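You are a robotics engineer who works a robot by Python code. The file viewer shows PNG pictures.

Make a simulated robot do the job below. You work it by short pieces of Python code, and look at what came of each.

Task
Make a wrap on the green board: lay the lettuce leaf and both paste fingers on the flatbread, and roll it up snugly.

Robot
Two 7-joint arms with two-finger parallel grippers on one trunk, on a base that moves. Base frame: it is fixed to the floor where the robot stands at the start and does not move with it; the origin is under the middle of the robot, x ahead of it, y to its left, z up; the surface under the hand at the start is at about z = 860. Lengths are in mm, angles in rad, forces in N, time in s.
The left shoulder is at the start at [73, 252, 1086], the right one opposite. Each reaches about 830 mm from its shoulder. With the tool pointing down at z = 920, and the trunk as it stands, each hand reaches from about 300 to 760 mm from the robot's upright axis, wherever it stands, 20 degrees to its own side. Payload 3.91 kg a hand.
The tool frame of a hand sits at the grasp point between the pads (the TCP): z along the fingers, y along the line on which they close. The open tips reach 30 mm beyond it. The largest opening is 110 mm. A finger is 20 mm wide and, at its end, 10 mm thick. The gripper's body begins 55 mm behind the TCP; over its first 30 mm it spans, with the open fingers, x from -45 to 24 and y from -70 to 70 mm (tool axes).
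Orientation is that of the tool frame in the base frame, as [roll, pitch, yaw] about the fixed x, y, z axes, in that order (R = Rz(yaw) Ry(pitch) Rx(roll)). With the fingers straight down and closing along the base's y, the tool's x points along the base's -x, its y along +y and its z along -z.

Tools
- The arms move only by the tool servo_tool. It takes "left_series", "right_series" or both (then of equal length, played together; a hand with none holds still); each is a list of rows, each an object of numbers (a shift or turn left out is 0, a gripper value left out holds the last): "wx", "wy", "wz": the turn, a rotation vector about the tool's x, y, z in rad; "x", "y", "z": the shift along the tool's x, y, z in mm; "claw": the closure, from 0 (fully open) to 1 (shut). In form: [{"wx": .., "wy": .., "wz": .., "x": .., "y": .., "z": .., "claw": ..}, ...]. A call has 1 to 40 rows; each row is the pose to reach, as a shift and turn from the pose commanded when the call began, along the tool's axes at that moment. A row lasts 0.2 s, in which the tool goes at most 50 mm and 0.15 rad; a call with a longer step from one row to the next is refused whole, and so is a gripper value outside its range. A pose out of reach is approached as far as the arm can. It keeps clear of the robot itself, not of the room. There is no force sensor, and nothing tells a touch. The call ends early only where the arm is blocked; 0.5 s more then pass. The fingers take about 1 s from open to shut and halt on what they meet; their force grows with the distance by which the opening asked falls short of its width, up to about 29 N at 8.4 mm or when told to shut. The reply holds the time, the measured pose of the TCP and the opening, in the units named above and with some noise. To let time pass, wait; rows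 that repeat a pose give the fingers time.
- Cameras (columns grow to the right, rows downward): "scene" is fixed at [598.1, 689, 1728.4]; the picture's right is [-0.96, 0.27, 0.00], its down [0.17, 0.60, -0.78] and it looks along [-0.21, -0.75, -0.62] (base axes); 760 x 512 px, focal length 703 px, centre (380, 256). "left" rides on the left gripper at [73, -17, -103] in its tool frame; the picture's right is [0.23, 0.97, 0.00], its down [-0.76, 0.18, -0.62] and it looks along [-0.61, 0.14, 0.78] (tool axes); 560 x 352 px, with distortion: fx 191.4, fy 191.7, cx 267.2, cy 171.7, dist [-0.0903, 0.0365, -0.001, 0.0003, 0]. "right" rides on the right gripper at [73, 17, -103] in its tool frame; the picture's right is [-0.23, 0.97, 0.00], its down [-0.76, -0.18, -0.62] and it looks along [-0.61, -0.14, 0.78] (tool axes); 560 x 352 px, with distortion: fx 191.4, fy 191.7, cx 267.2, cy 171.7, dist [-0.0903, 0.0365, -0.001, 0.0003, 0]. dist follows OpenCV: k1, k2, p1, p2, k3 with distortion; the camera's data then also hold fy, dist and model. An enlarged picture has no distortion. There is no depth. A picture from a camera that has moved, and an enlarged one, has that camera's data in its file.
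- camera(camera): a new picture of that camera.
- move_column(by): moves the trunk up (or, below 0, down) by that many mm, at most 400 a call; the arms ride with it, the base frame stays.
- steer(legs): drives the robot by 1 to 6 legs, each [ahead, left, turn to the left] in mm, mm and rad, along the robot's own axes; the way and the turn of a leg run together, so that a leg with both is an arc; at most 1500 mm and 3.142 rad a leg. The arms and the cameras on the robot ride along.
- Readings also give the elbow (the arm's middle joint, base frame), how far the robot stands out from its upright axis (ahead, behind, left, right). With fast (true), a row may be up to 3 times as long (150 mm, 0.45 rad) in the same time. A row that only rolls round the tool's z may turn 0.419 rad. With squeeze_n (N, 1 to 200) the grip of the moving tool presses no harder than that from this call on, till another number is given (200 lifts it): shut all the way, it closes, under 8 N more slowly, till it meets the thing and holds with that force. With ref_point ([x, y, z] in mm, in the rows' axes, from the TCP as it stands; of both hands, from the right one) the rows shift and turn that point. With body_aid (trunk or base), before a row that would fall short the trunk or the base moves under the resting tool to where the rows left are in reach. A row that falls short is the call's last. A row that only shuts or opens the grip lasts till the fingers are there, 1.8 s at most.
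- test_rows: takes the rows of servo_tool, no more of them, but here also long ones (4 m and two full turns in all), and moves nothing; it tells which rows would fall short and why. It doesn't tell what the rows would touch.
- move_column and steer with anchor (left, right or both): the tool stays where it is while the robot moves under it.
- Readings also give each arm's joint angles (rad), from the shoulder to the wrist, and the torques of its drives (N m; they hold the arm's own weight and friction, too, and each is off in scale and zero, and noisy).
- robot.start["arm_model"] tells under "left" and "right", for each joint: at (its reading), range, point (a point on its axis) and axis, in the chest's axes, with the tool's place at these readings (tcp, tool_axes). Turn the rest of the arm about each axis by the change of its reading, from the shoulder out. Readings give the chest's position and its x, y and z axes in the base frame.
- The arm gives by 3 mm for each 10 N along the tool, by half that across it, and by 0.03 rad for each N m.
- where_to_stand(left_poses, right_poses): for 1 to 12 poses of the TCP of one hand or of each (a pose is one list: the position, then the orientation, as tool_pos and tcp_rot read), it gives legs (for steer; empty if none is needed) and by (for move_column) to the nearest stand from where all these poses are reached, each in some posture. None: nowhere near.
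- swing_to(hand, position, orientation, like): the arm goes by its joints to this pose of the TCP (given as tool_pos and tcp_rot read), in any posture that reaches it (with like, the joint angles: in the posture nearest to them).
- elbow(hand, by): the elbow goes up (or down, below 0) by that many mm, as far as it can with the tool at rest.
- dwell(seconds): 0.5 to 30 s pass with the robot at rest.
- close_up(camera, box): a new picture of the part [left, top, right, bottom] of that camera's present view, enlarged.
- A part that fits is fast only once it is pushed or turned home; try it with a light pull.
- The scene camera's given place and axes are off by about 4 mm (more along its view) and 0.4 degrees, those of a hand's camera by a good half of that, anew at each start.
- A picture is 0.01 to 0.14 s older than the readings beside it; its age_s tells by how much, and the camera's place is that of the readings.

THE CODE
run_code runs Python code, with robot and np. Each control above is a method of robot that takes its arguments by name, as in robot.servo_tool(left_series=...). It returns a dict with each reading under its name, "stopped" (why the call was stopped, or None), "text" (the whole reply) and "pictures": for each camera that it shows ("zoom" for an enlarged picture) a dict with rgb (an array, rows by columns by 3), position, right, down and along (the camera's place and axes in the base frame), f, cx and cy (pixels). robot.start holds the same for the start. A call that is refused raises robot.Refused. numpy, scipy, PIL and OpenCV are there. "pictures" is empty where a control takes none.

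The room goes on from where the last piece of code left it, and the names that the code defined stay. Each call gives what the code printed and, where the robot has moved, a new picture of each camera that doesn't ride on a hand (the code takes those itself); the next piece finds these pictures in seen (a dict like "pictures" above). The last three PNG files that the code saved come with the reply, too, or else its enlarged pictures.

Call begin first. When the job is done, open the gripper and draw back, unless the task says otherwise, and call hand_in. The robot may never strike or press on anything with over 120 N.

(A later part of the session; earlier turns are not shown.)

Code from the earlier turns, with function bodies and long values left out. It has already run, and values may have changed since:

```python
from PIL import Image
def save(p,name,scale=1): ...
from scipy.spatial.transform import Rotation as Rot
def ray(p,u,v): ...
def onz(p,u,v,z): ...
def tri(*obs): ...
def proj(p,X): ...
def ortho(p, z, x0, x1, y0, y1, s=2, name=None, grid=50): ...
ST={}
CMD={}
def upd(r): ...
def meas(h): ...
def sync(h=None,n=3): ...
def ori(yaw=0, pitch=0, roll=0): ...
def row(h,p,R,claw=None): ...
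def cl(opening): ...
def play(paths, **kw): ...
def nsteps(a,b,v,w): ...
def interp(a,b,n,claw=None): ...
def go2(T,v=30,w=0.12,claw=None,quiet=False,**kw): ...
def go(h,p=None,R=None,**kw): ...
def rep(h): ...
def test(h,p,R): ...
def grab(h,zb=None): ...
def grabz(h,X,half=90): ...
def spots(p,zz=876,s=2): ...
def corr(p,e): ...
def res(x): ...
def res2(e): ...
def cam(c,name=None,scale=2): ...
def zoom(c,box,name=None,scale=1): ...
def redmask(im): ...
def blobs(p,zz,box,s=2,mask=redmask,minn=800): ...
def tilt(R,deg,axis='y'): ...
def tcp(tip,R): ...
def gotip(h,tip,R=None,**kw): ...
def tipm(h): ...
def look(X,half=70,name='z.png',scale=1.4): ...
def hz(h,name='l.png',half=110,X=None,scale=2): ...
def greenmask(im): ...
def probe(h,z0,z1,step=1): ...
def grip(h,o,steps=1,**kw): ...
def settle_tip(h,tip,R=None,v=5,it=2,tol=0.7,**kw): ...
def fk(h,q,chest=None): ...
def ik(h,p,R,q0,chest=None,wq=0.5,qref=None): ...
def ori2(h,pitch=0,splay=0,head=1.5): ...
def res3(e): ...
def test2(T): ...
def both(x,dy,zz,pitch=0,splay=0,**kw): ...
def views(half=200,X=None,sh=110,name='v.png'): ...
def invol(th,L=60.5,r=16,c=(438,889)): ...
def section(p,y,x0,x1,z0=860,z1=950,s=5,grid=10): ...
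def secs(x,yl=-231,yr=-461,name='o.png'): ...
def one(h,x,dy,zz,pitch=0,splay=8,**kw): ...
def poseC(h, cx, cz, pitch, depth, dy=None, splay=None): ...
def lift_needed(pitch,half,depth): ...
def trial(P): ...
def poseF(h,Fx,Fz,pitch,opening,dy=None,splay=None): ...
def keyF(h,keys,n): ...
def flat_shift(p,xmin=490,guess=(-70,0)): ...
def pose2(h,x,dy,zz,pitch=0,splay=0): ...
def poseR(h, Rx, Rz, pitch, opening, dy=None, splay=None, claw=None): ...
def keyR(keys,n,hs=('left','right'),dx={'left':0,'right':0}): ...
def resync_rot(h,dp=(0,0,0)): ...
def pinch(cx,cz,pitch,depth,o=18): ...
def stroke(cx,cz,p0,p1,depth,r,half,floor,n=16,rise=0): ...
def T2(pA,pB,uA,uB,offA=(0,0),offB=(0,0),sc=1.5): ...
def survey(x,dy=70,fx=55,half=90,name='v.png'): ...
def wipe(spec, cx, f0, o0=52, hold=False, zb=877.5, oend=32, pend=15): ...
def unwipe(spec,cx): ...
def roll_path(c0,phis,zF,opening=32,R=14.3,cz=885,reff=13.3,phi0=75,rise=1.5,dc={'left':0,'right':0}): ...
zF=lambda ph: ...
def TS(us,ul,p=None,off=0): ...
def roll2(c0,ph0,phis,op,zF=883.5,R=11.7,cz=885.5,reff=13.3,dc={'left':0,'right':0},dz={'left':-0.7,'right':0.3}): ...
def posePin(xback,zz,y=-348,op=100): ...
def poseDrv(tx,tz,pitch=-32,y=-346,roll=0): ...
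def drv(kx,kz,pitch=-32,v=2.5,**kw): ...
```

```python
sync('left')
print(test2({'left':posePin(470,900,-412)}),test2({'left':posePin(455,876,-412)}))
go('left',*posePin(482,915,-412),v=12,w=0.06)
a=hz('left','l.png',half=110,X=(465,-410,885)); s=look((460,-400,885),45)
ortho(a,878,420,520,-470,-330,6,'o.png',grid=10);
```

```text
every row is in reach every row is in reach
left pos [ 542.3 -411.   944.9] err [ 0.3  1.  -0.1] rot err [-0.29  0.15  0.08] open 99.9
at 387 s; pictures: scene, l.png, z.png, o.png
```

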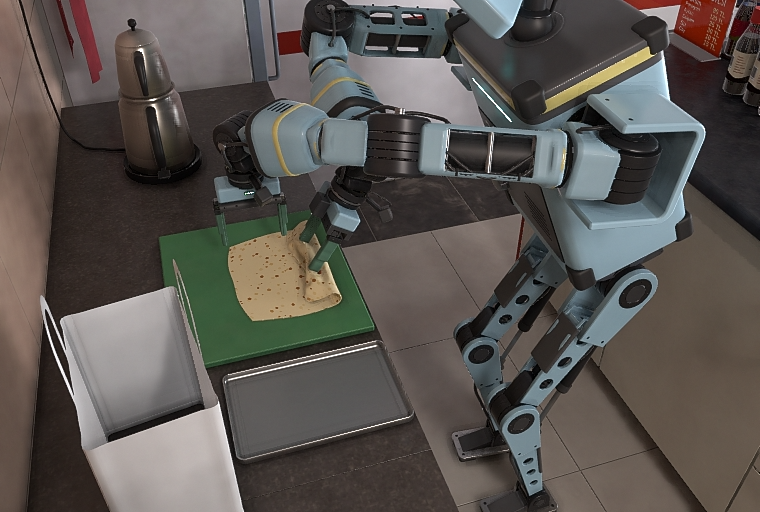

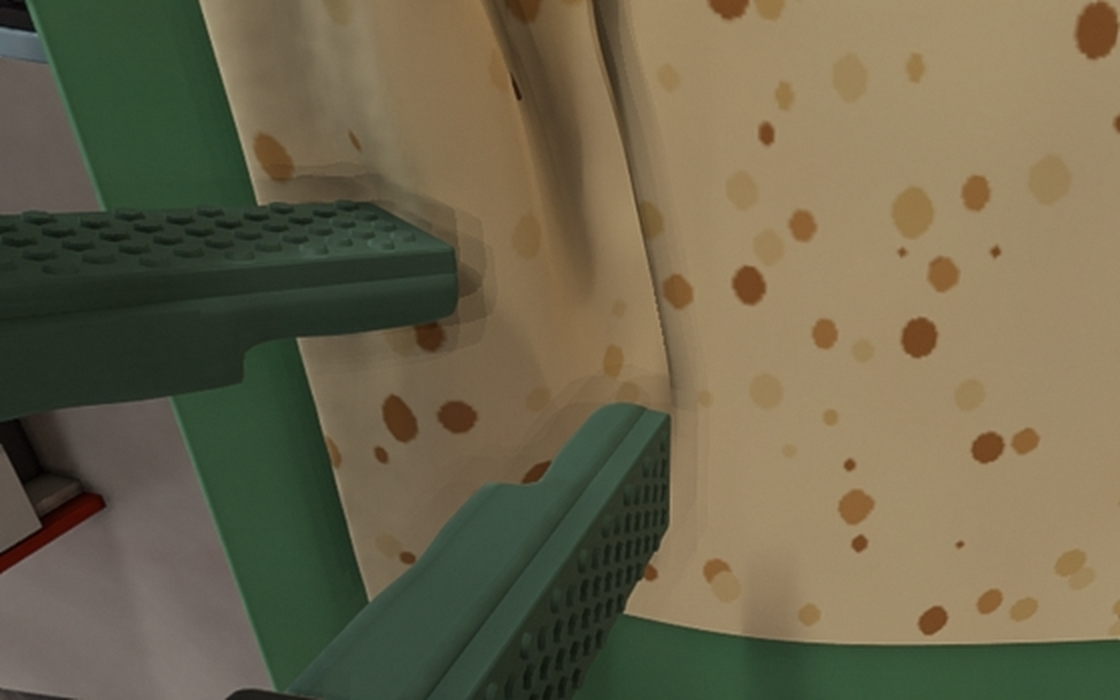

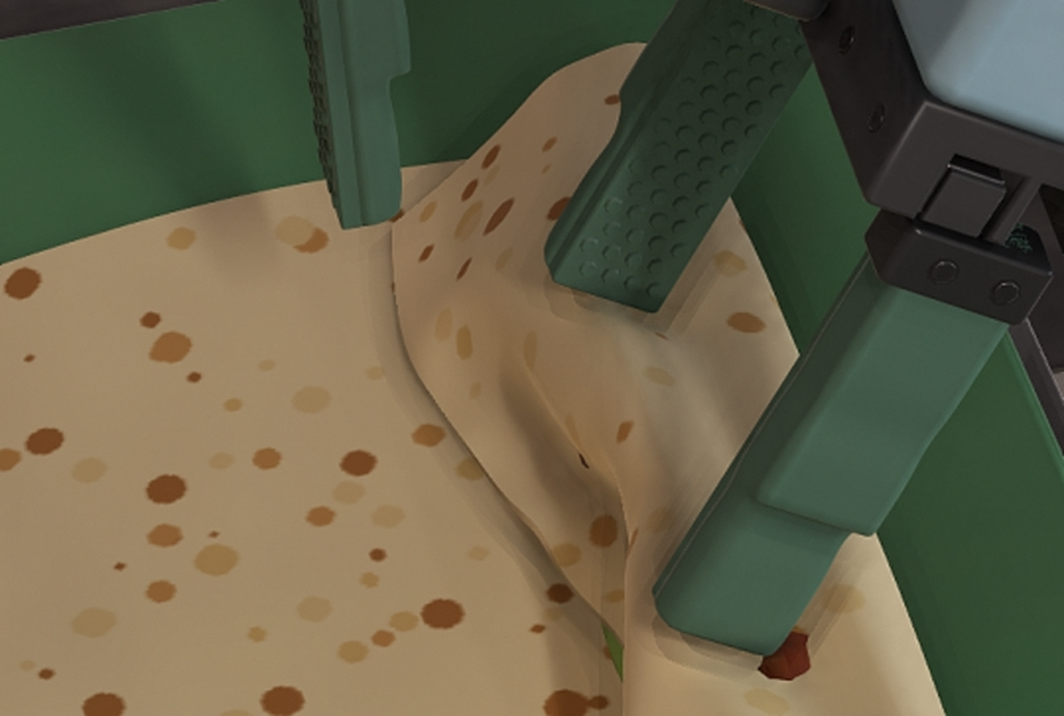

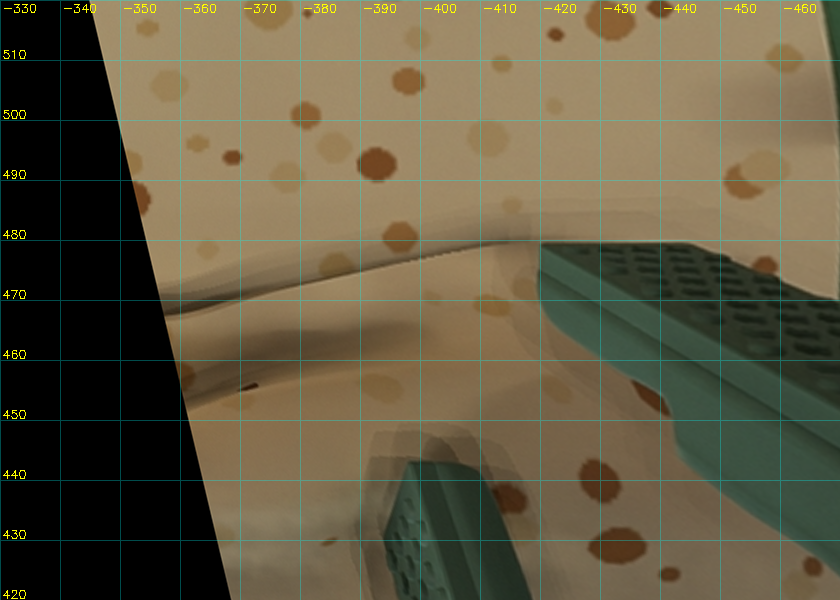

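```python
print(tipm('left'),tipm('right'))
views(70,np.array([450,-380,880.]))
```

```text
[ 542.22 -411.15  914.9 ] [ 451.34 -346.54  904.35]
at 387 s; pictures: v.png, z.png
```

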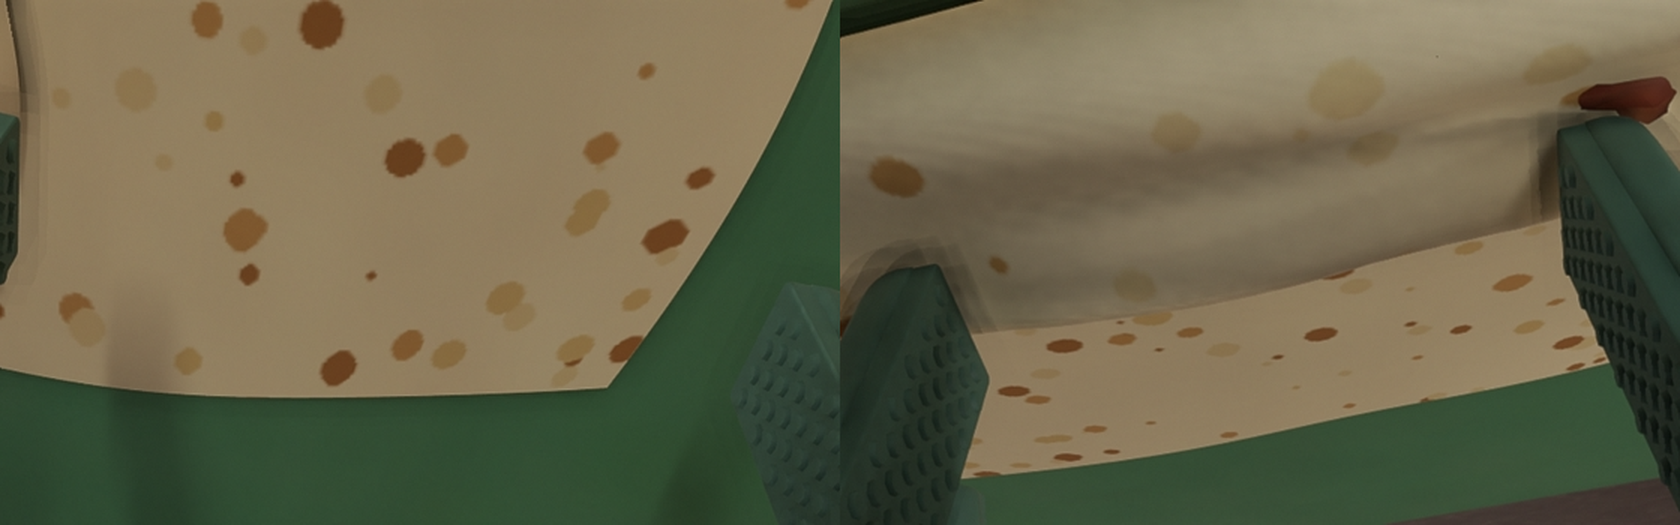

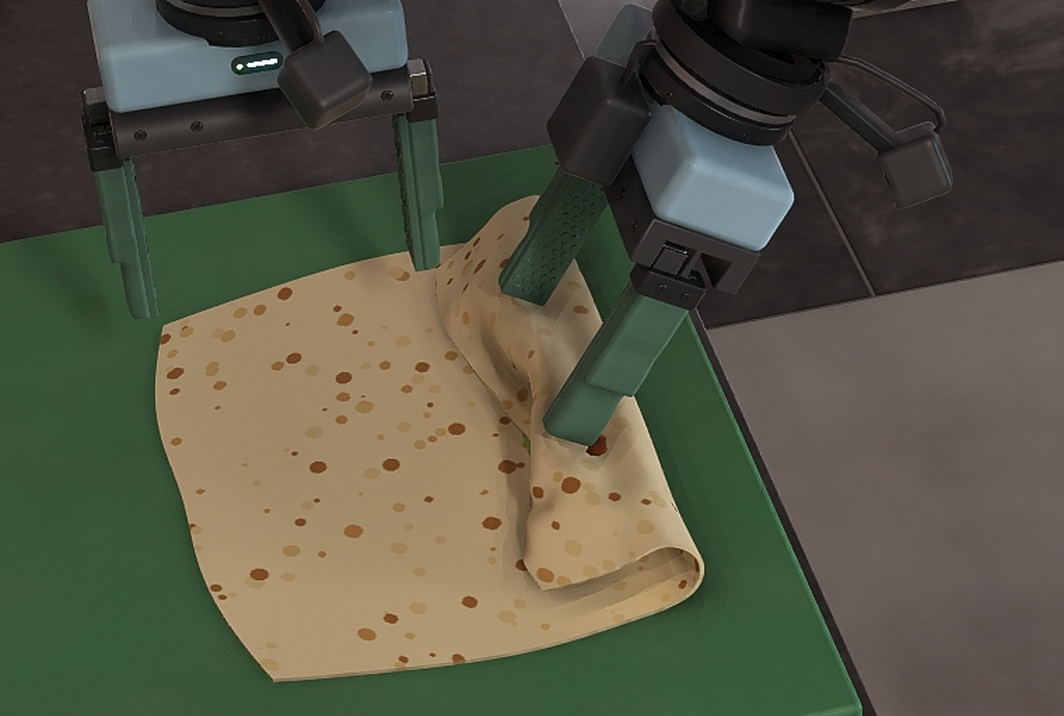

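```python
go('left',*posePin(473,900,-412),v=6,quiet=True)
go('left',*posePin(473,882,-412),v=4,quiet=True)
print(tipm('left'), meas('left')[0]-CMD['left'][0])
a=hz('left',None,half=150,X=(465,-400,880)); b=hz('right',None,half=150,X=(465,-400,880))
im=np.hstack([a['rgb'],b['rgb']]); Image.fromarray(im).resize((int(im.shape[1]*1.5),int(im.shape[0]*1.5)),Image.LANCZOS).save('v.png')
s=look((465,-390,885),55)
```

```text
[ 532.02 -410.55  880.8 ] [-0.9  1.6 -1.2]
at 389 s; pictures: scene, v.png, z.png
```

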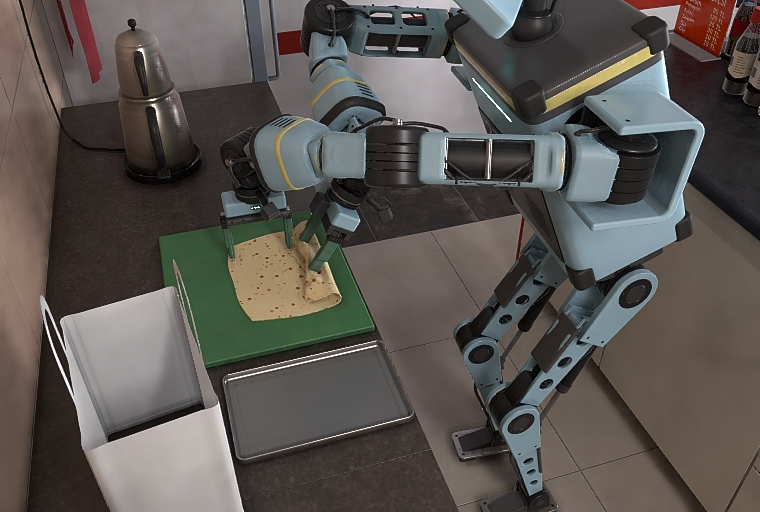

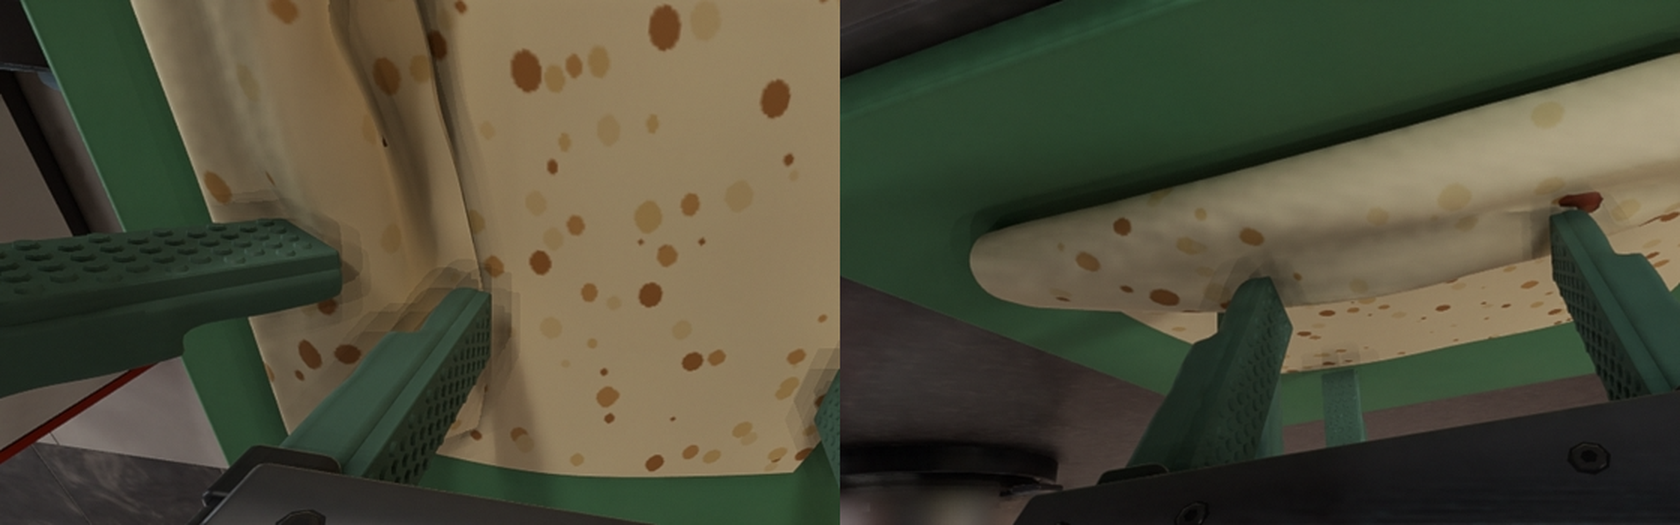

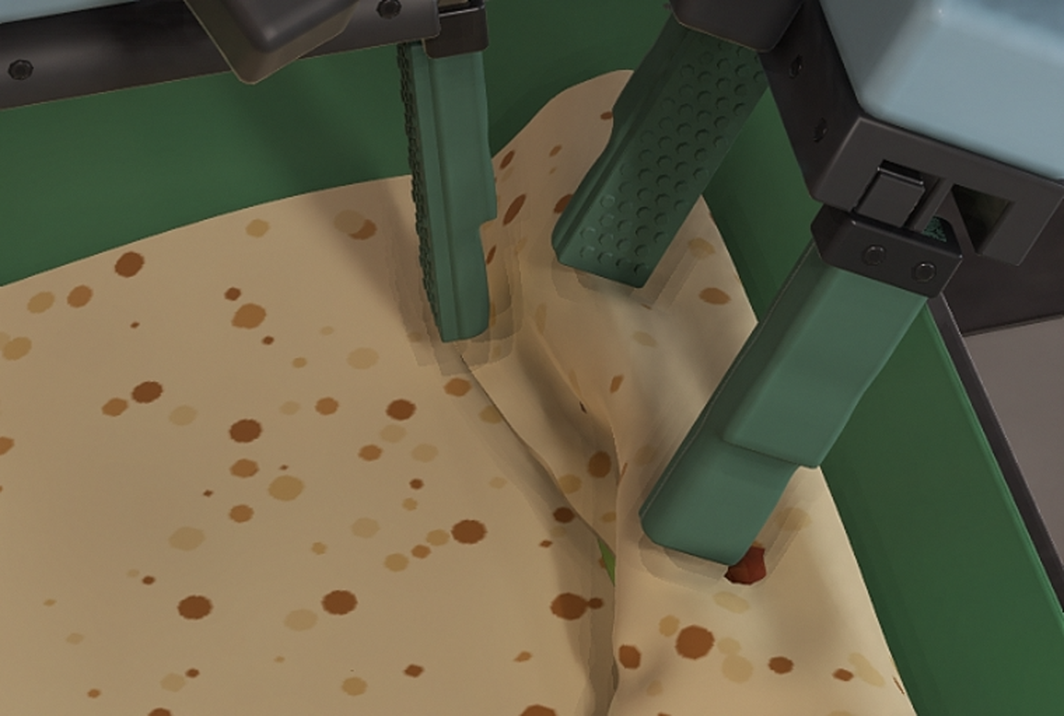

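```python
def v2(X=(460,-400,880),half=130,sh=55):
    a=hz('left',None,half=half,X=X); b=hz('right',None,half=half+20,X=X)
    im=np.hstack([a['rgb'],b['rgb']]); Image.fromarray(im).resize((int(im.shape[1]*1.5),int(im.shape[0]*1.5)),Image.LANCZOS).save('v.png')
    s=look(X,sh); return a,b,s
go('left',*posePin(473.5,875.8,-413),v=2,quiet=True)
print(tipm('left'), meas('left')[0]-CMD['left'][0])
go('left',*posePin(464.5,875.8,-413),v=2,quiet=True)
print(tipm('left'), meas('left')[0]-CMD['left'][0])
a,b,s=v2((460,-385,880))
```

```text
[ 532.32 -411.05  877.2 ] [-1.1  2.1  1.4]
[ 524.88 -412.88  877.2 ] [0.4 0.3 1.4]
at 392 s; pictures: scene, v.png, z.png
```

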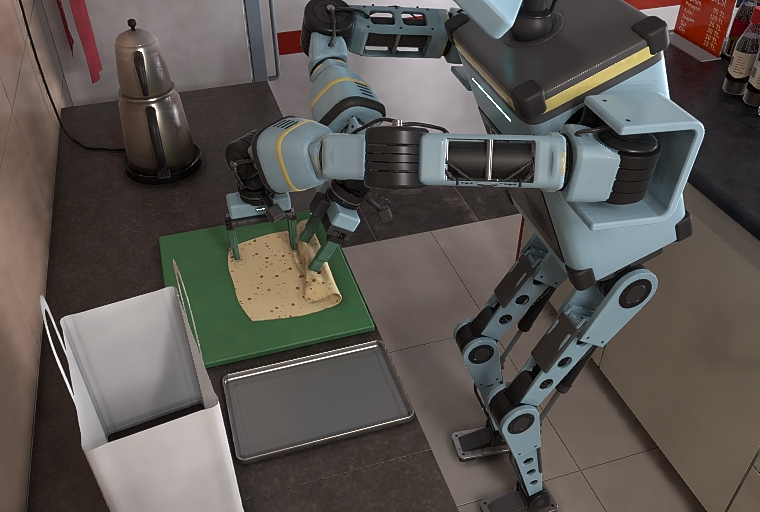

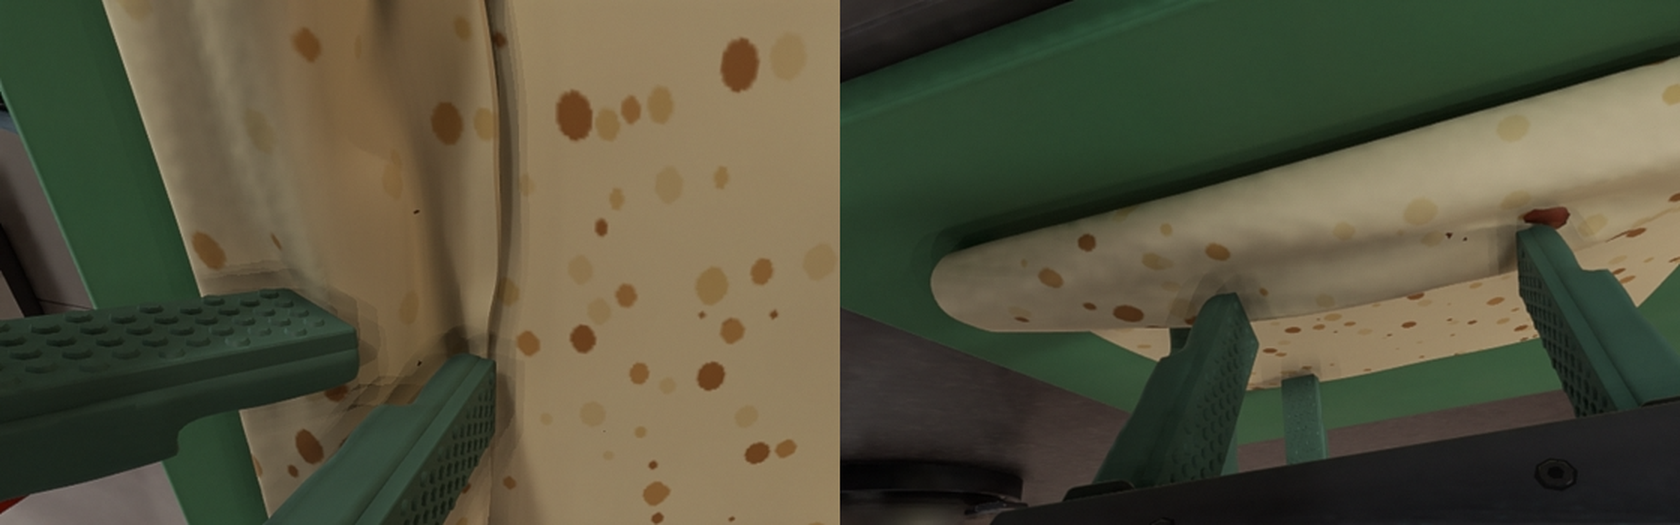

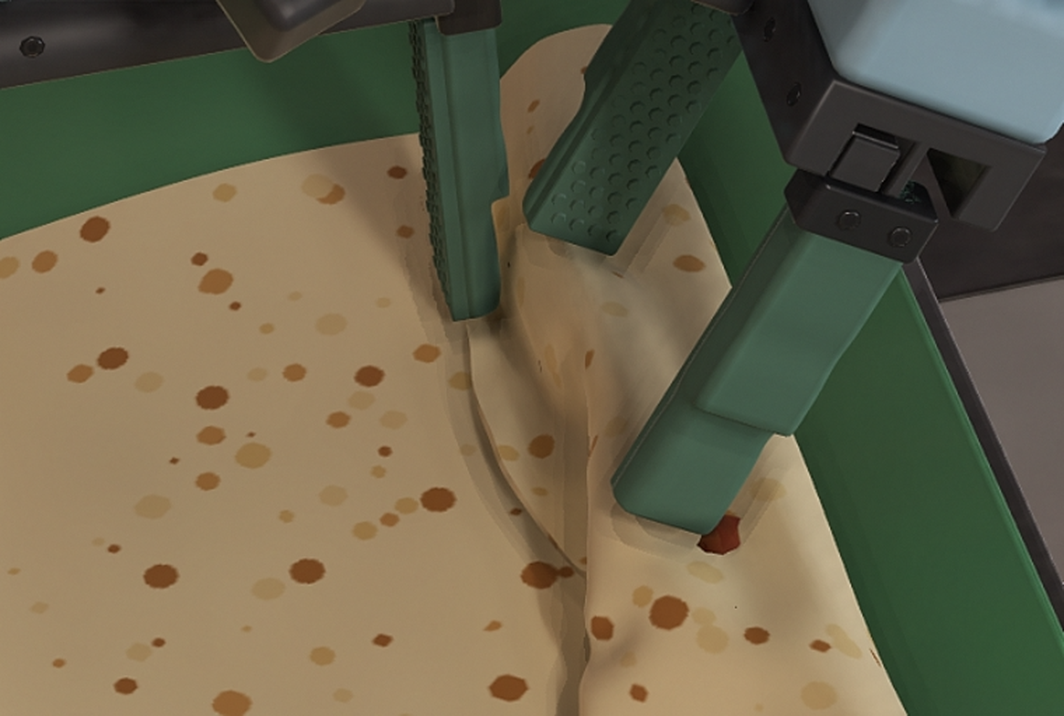

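```python
def fing(h='right',op=80,cmd=True):
    p,R=CMD[h][:2] if cmd else meas(h)[:2]
    out=[]
    for sy in (-1,1):
        cs=[p+R@np.array([sx*10,sy*(op/2+5),30]) for sx in (-1,1)]
        out.append(min(cs,key=lambda c:c[2]))
    return sorted(out,key=lambda c:-c[1])
print(np.round(fing(),1))
def poseD2(L,Rr,pitch=-32,yc=-346,op=80):
    # L,Rr: (x,z) of the rear corners of left and right finger
    w=op+10
    d=np.array([L[0]-Rr[0],0,L[1]-Rr[1]],float); d[1]=np.sqrt(w*w-d[0]**2-d[2]**2); d/=w
    R_=ori(0,pitch,0); y0=R_[:,1]*np.sign(R_[1,1])
    ax=np.cross(y0,d); s_=np.linalg.norm(ax); Q=Rot.from_rotvec(ax/s_*np.arcsin(s_)).as_matrix() if s_>1e-9 else np.eye(3)
    R=Q@R_
    mid=np.array([(L[0]+Rr[0])/2,yc,(L[1]+Rr[1])/2])
    sx=-np.sign(R[2,0])
    return mid-R@np.array([sx*10,0,30]),R
def drv2(L,Rr,pitch=-32,v=2.5,yc=-346,op=80,**kw):
    go('right',*poseD2(L,Rr,pitch,yc,op),v=v,w=0.03,quiet=True,**kw)
    e=meas('right')[0]-CMD['right'][0]; print(L,Rr,'err',e.round(1),'meas',np.round(fing(op=op,cmd=False),1).tolist())
p,R=poseD2((441.6,897.5),(442.4,897.5)); print(p,CMD['right'][0],np.abs(R-CMD['right'][1]).max())
print(np.round(fing(cmd=False),1))
```

```text
[[ 441.7 -301.1  897.3]
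 [ 442.3 -391.1  897.7]]
[ 434.58 -346.07  928.24] [ 434.58 -346.    928.24] 0.004710393459850493
[[ 442.8 -301.6  898.6]
 [ 443.2 -391.6  899. ]]
at 392 s; pictures: none, as the robot has not moved
```

```python
drv2((441.7,897.3),(441,901.5))
go('left',*posePin(458,875.8,-414),v=2,quiet=True)
print(tipm('left'), meas('left')[0]-CMD['left'][0])
a,b,s=v2((460,-385,880))
```

```text
(441.7, 897.3) (441, 901.5) err [ 2.1  0.3 -0.5] meas [[444.0, -300.6, 897.0], [443.0, -390.5, 900.8]]
[ 518.15 -414.65  876.7 ] [ 0.2 -0.5  0.9]
at 394 s; pictures: scene, v.png, z.png
```

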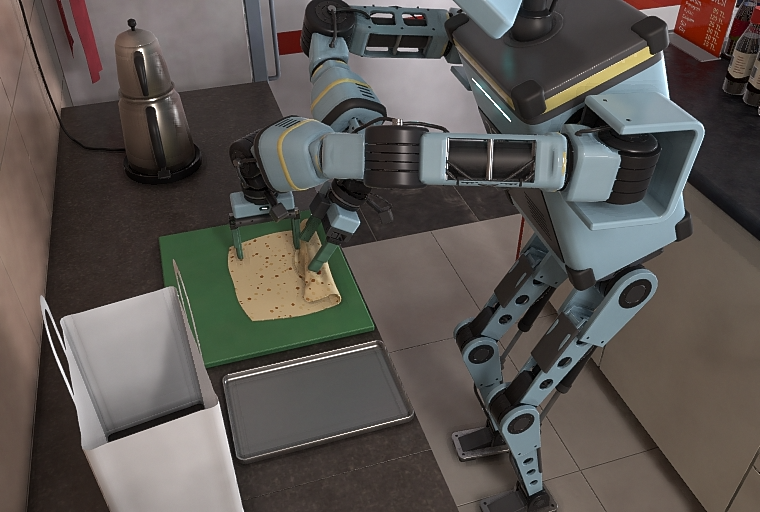

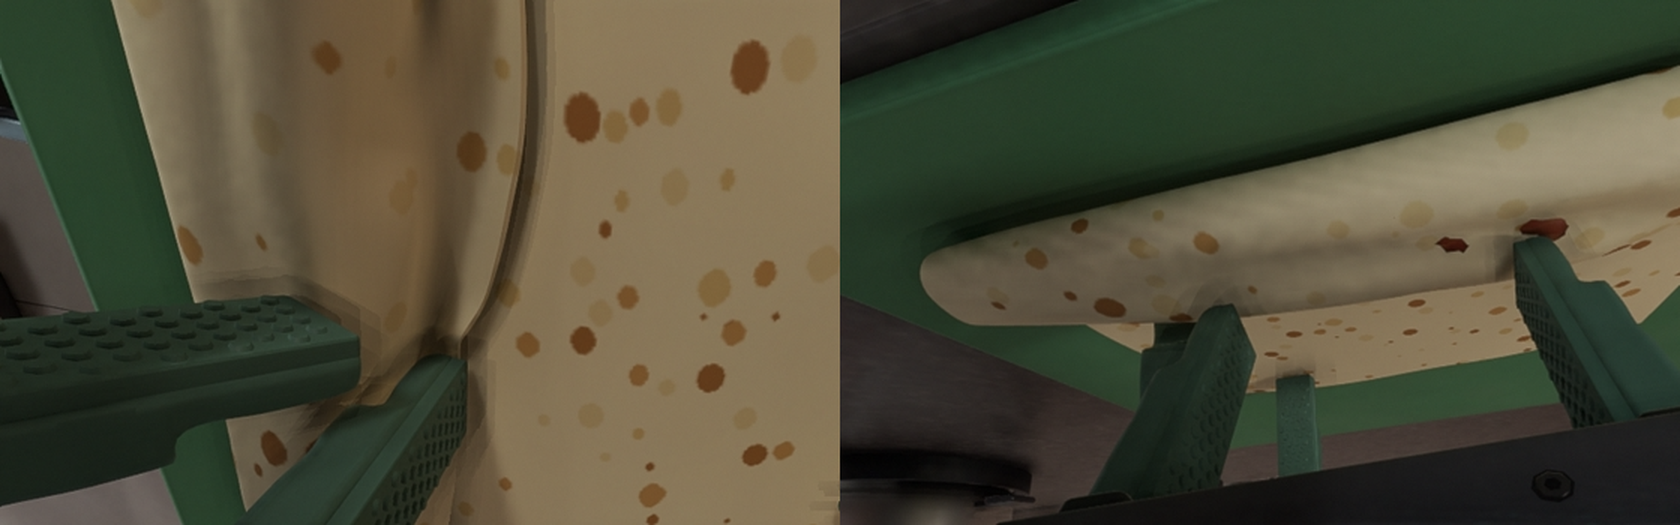

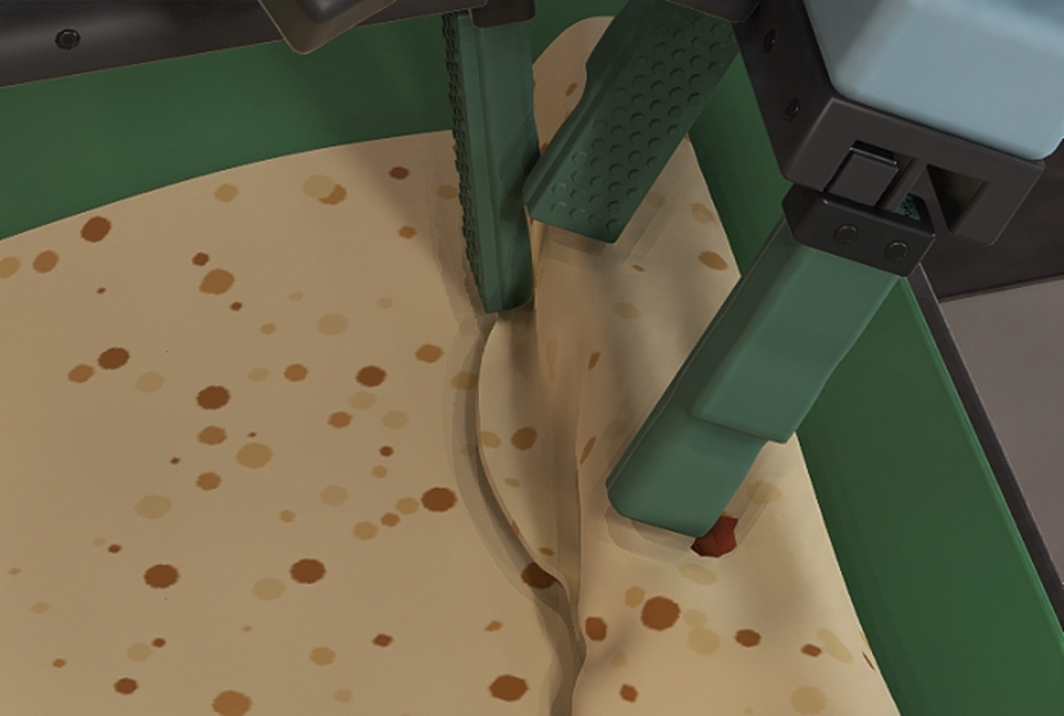

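```python
drv2((442,897.3),(438,901.5))
drv2((442,897.3),(438,896.5))
drv2((446,898),(443,896.5))
print(tipm('left'), meas('left')[0]-CMD['left'][0])
a,b,s=v2((460,-385,880))
```

```text
(442, 897.3) (438, 901.5) err [1.4 0.2 0.3] meas [[443.5, -300.8, 897.8], [439.6, -390.6, 901.7]]
(442, 897.3) (438, 896.5) err [-0.2 -0.3  1. ] meas [[442.1, -301.2, 898.6], [438.0, -391.1, 897.3]]
(446, 898) (443, 896.5) err [ 0.4 -0.7 -0.3] meas [[446.8, -301.7, 897.9], [443.6, -391.7, 896.2]]
[ 518.22 -414.48  876.3 ] [ 0.3 -0.3  0.5]
at 396 s; pictures: scene, v.png, z.png
```

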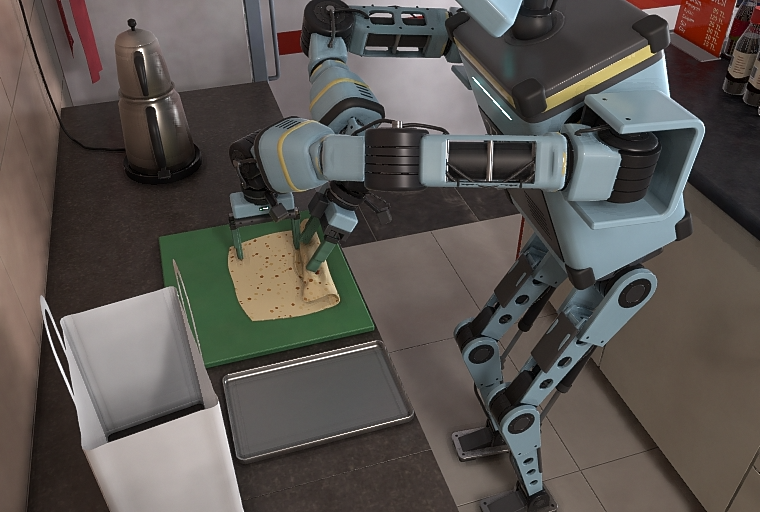

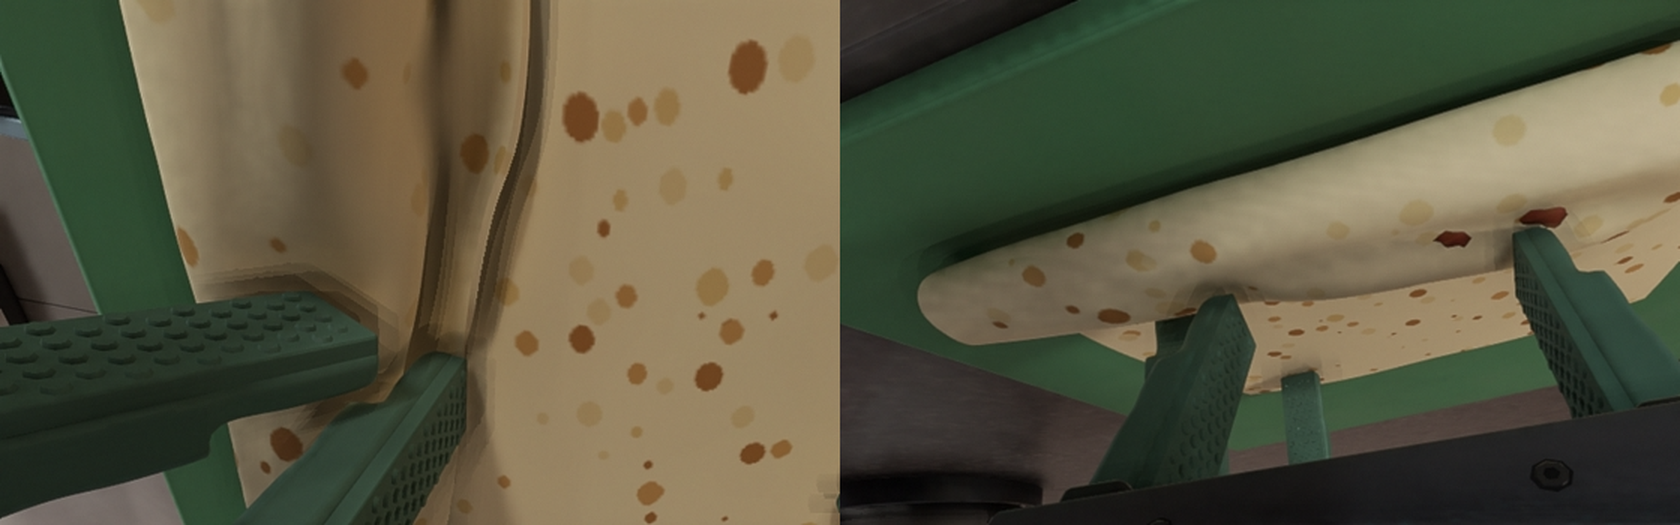

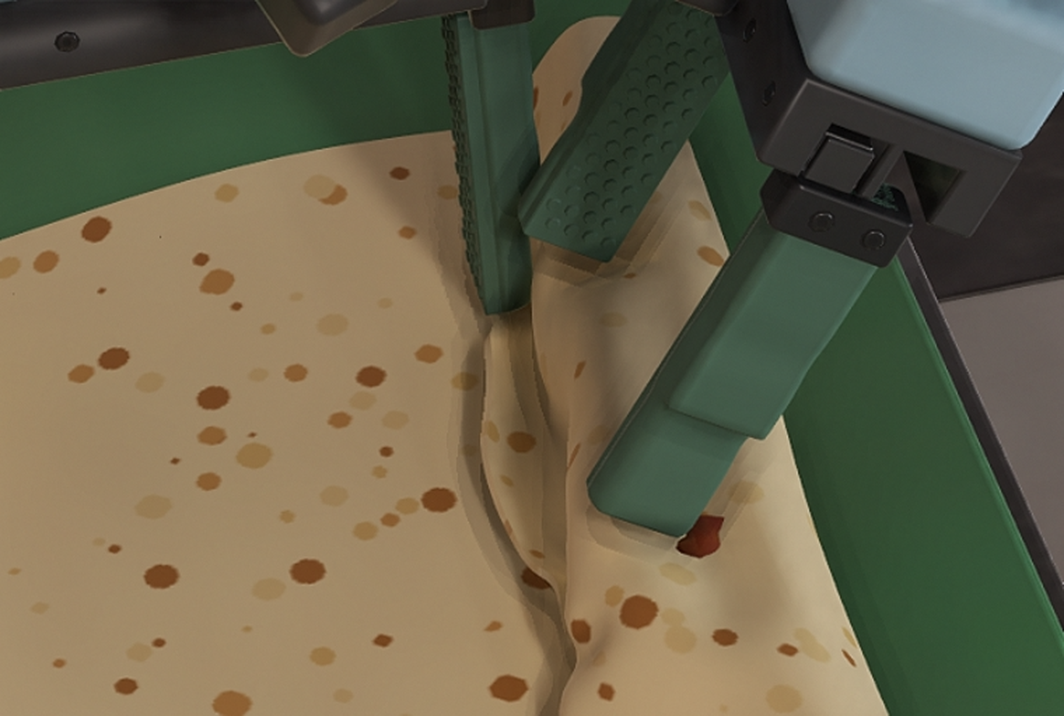

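```python
def TT(pl,ps,a=a,s=s,sa=1.5,ss=1.4):
    return tri([a,s],[np.array(pl)/sa,np.array(ps)/ss])
try:
    for n,pl,ps in [('s1',(355,73),(579,370)),('s2',(291,147),(611,320)),('s3',(279,245),(630,275)),('s4',(187,245),(711,256)),('tail',(475,153),(520,442)),('tail2',(501,158),(491,431)),('tail3',(505,70),(508,481)),('front',(420,200),(548,362)),('flat',(580,116),(438,500))]:
        print(n,TT(pl,ps))
except Exception as e: print(e)
```

```text
not enough values to unpack (expected 3, got 2)
at 396 s; pictures: none, as the robot has not moved
```

```python
def TT(pl,ps,A=None,S=None,sa=1.5,ss=1.4):
    A=a if A is None else A; S=s if S is None else S
    return tri((A,pl[0]/sa,pl[1]/sa),(S,ps[0]/ss,ps[1]/ss))
for n,pl,ps in [('s1',(355,73),(579,370)),('s2',(291,147),(611,320)),('s3',(279,245),(630,275)),('s4',(187,245),(711,256)),('tail',(475,153),(520,442)),('tail2',(501,158),(491,431)),('tail3',(505,70),(508,481)),('front',(420,200),(548,362)),('flat',(580,116),(438,500))]:
    print(n,TT(pl,ps))
print('back edge', [onz(a,u/1.5,v/1.5,887) for u,v in [(120,0),(195,290),(248,520)]])
a2=hz('left','l.png',half=200,X=(450,-360,880))
```

```text
s1 (array([ 456.8, -351.7,  901.8]), [0.4, 0.4])
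s2 (array([ 447.7, -363. ,  904. ]), [0.0, 0.0])
s3 (array([ 441. , -379.7,  900.8]), [0.6, 0.6])
s4 (array([ 423.7, -384.5,  898. ]), [0.7, 0.7])
tail (array([ 468.3, -361.7,  878.7]), [0.3, 0.3])
tail2 (array([ 474.1, -360.6,  883.7]), [0.5, 0.5])
tail3 (array([ 473.4, -347.7,  881. ]), [0.5, 0.5])
front (array([ 461. , -369.5,  890.8]), [1.2, 1.2])
flat (array([ 486.7, -351.6,  876.4]), [0.2, 0.2])
back edge [array([ 416.57, -352.43,  887.  ]), array([ 416.09, -397.43,  887.  ]), array([ 413.75, -459.18,  887.  ])]
at 396 s; pictures: l.png
```

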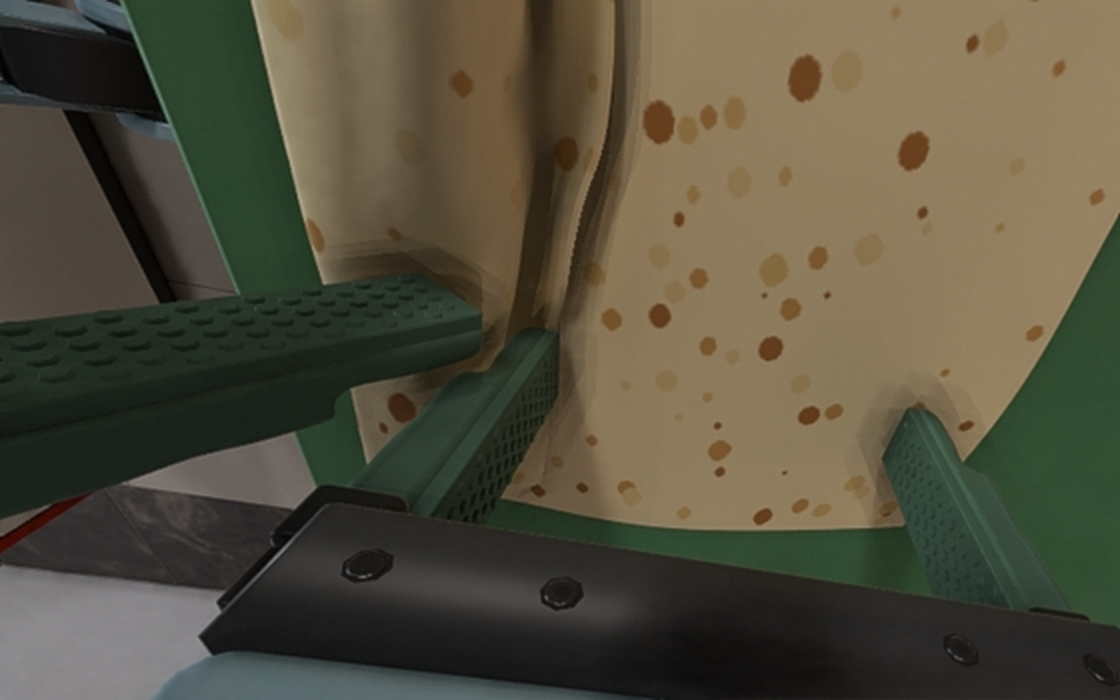

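```python
drv2((446,897),(441,903))
drv2((446,897),(438,909))
go('left',*posePin(451,875.6,-414),v=2,quiet=True)
print(tipm('left'), meas('left')[0]-CMD['left'][0])
a,b,s=v2((450,-360,880),150,75)
```

```text
(446, 897) (441, 903) err [ 0.8 -0.7  0.3] meas [[447.3, -301.6, 897.7], [442.0, -391.3, 903.1]]
(446, 897) (438, 909) err [2.2 0.7 0.5] meas [[448.5, -300.5, 898.0], [440.2, -389.4, 909.0]]
[ 511.15 -412.78  877.5 ] [0.2 1.4 1.9]
at 399 s; pictures: scene, v.png, z.png
```

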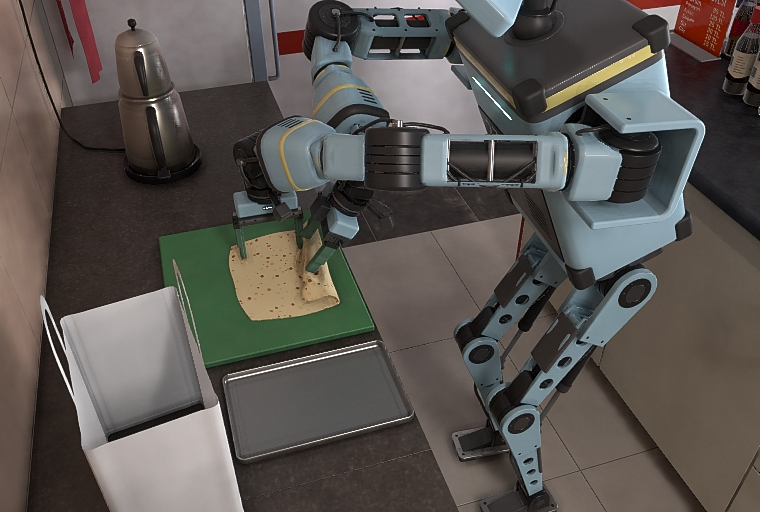

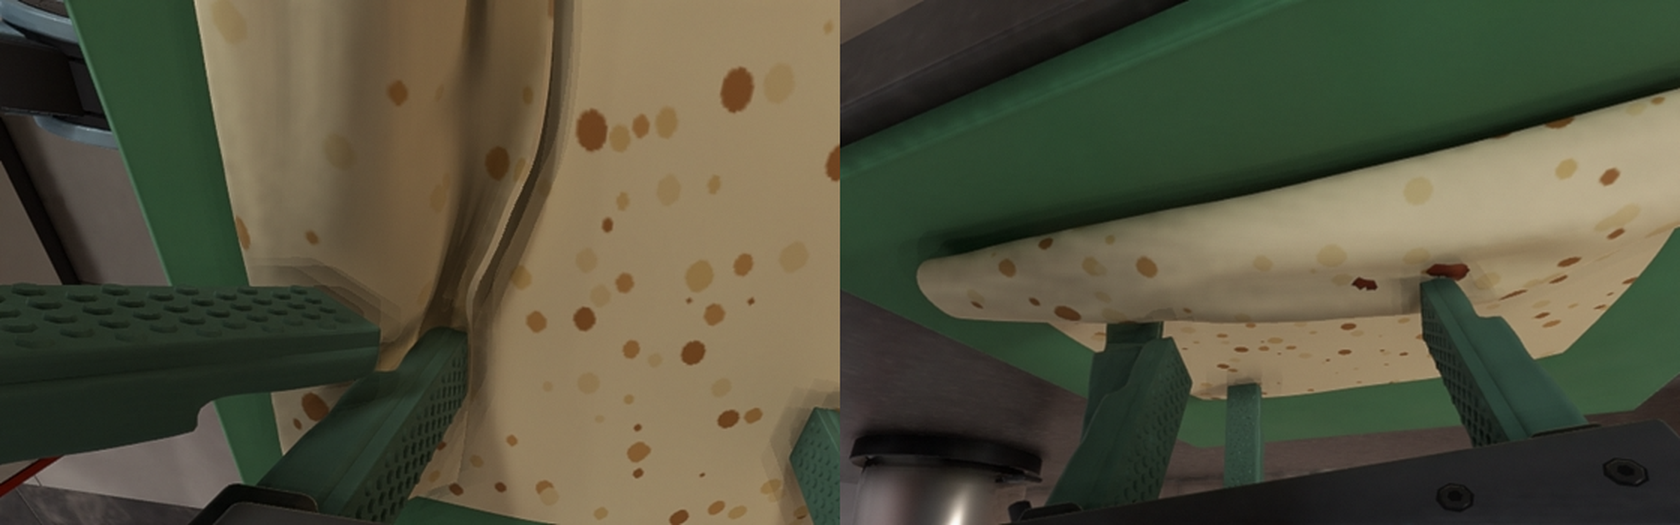

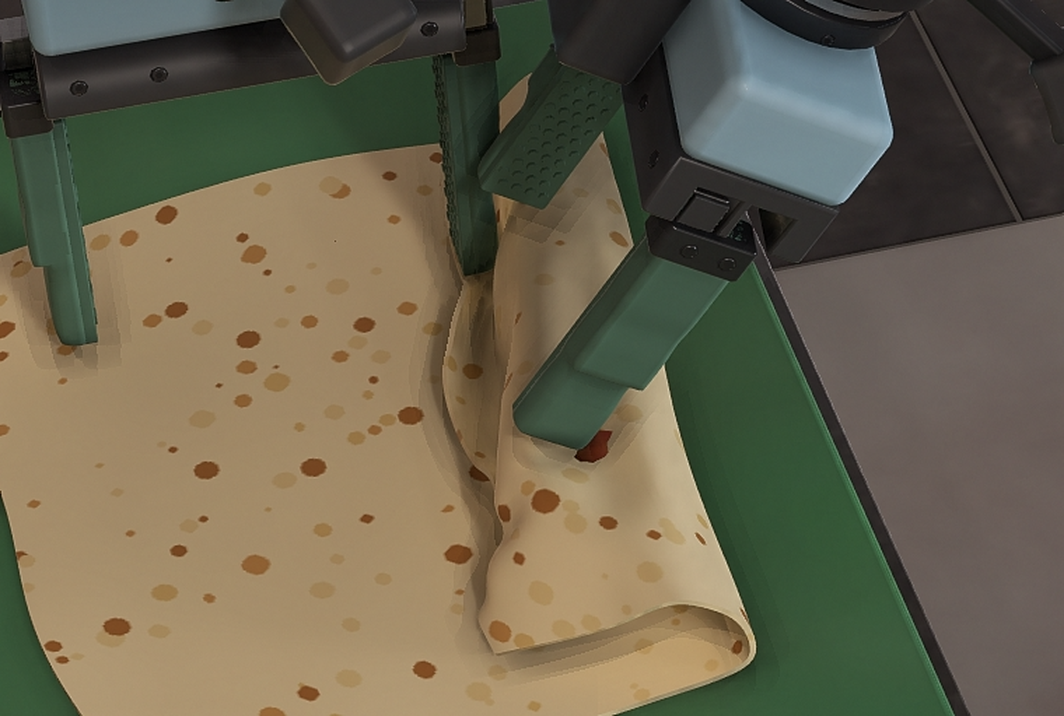

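```python
go('left',*posePin(453,884,-414),v=2,quiet=True)
go('left',*posePin(460,897,-414),v=3,quiet=True)
go('left',*posePin(468,900,-410),v=3,quiet=True)
go('left',*posePin(468,900,-364),v=8,quiet=True)
print(tipm('left'), meas('left')[0]-CMD['left'][0])
a,b,s=v2((455,-370,880),150,75)
```

```text
[ 528.25 -363.38  900.2 ] [0.3 0.8 0.2]
at 405 s; pictures: scene, v.png, z.png
```

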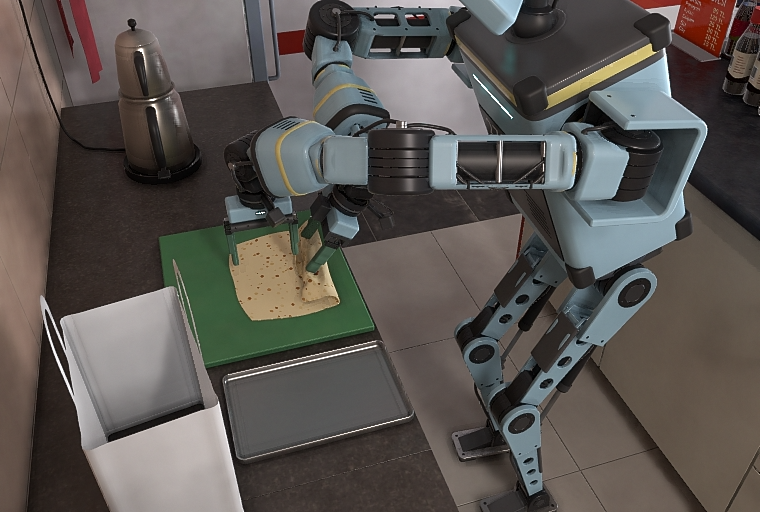

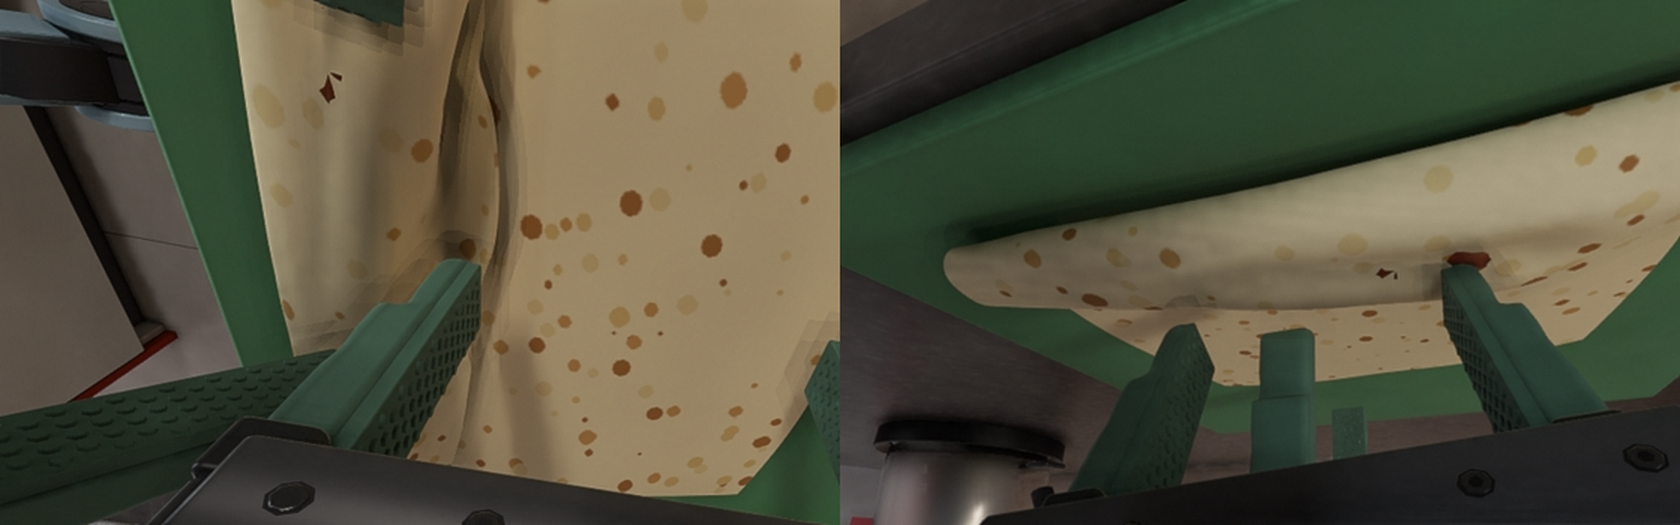

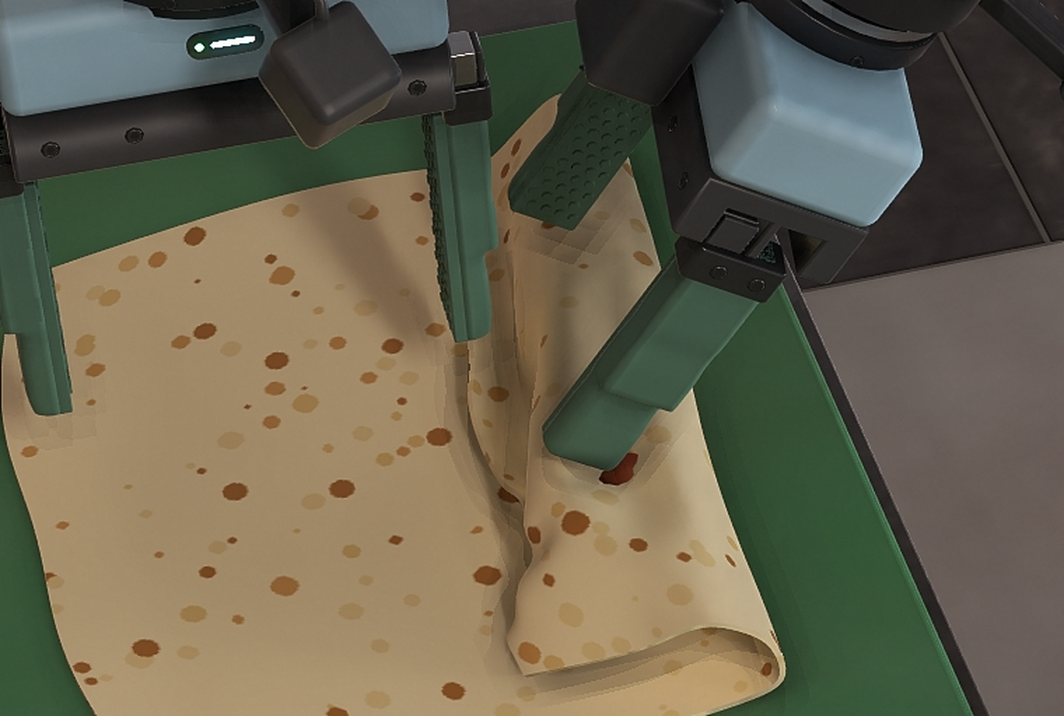

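```python
go('left',*posePin(467.5,888,-368),v=4,quiet=True)
go('left',*posePin(467.5,876.0,-368),v=2,quiet=True)
print(tipm('left'), meas('left')[0]-CMD['left'][0])
a,b,s=v2((455,-370,880),120,60)
Image.open('v.png').save('v0.png')
go('left',*posePin(458,876.0,-368),v=2,quiet=True)
print(tipm('left'), meas('left')[0]-CMD['left'][0])
a,b,s=v2((455,-370,880),120,60)
```

```text
[ 526.85 -366.85  877.1 ] [-0.6  1.3  1.1]
[ 519.25 -367.75  877.7 ] [1.3 0.4 1.7]
at 409 s; pictures: scene, v0.png, v.png, z.png
```

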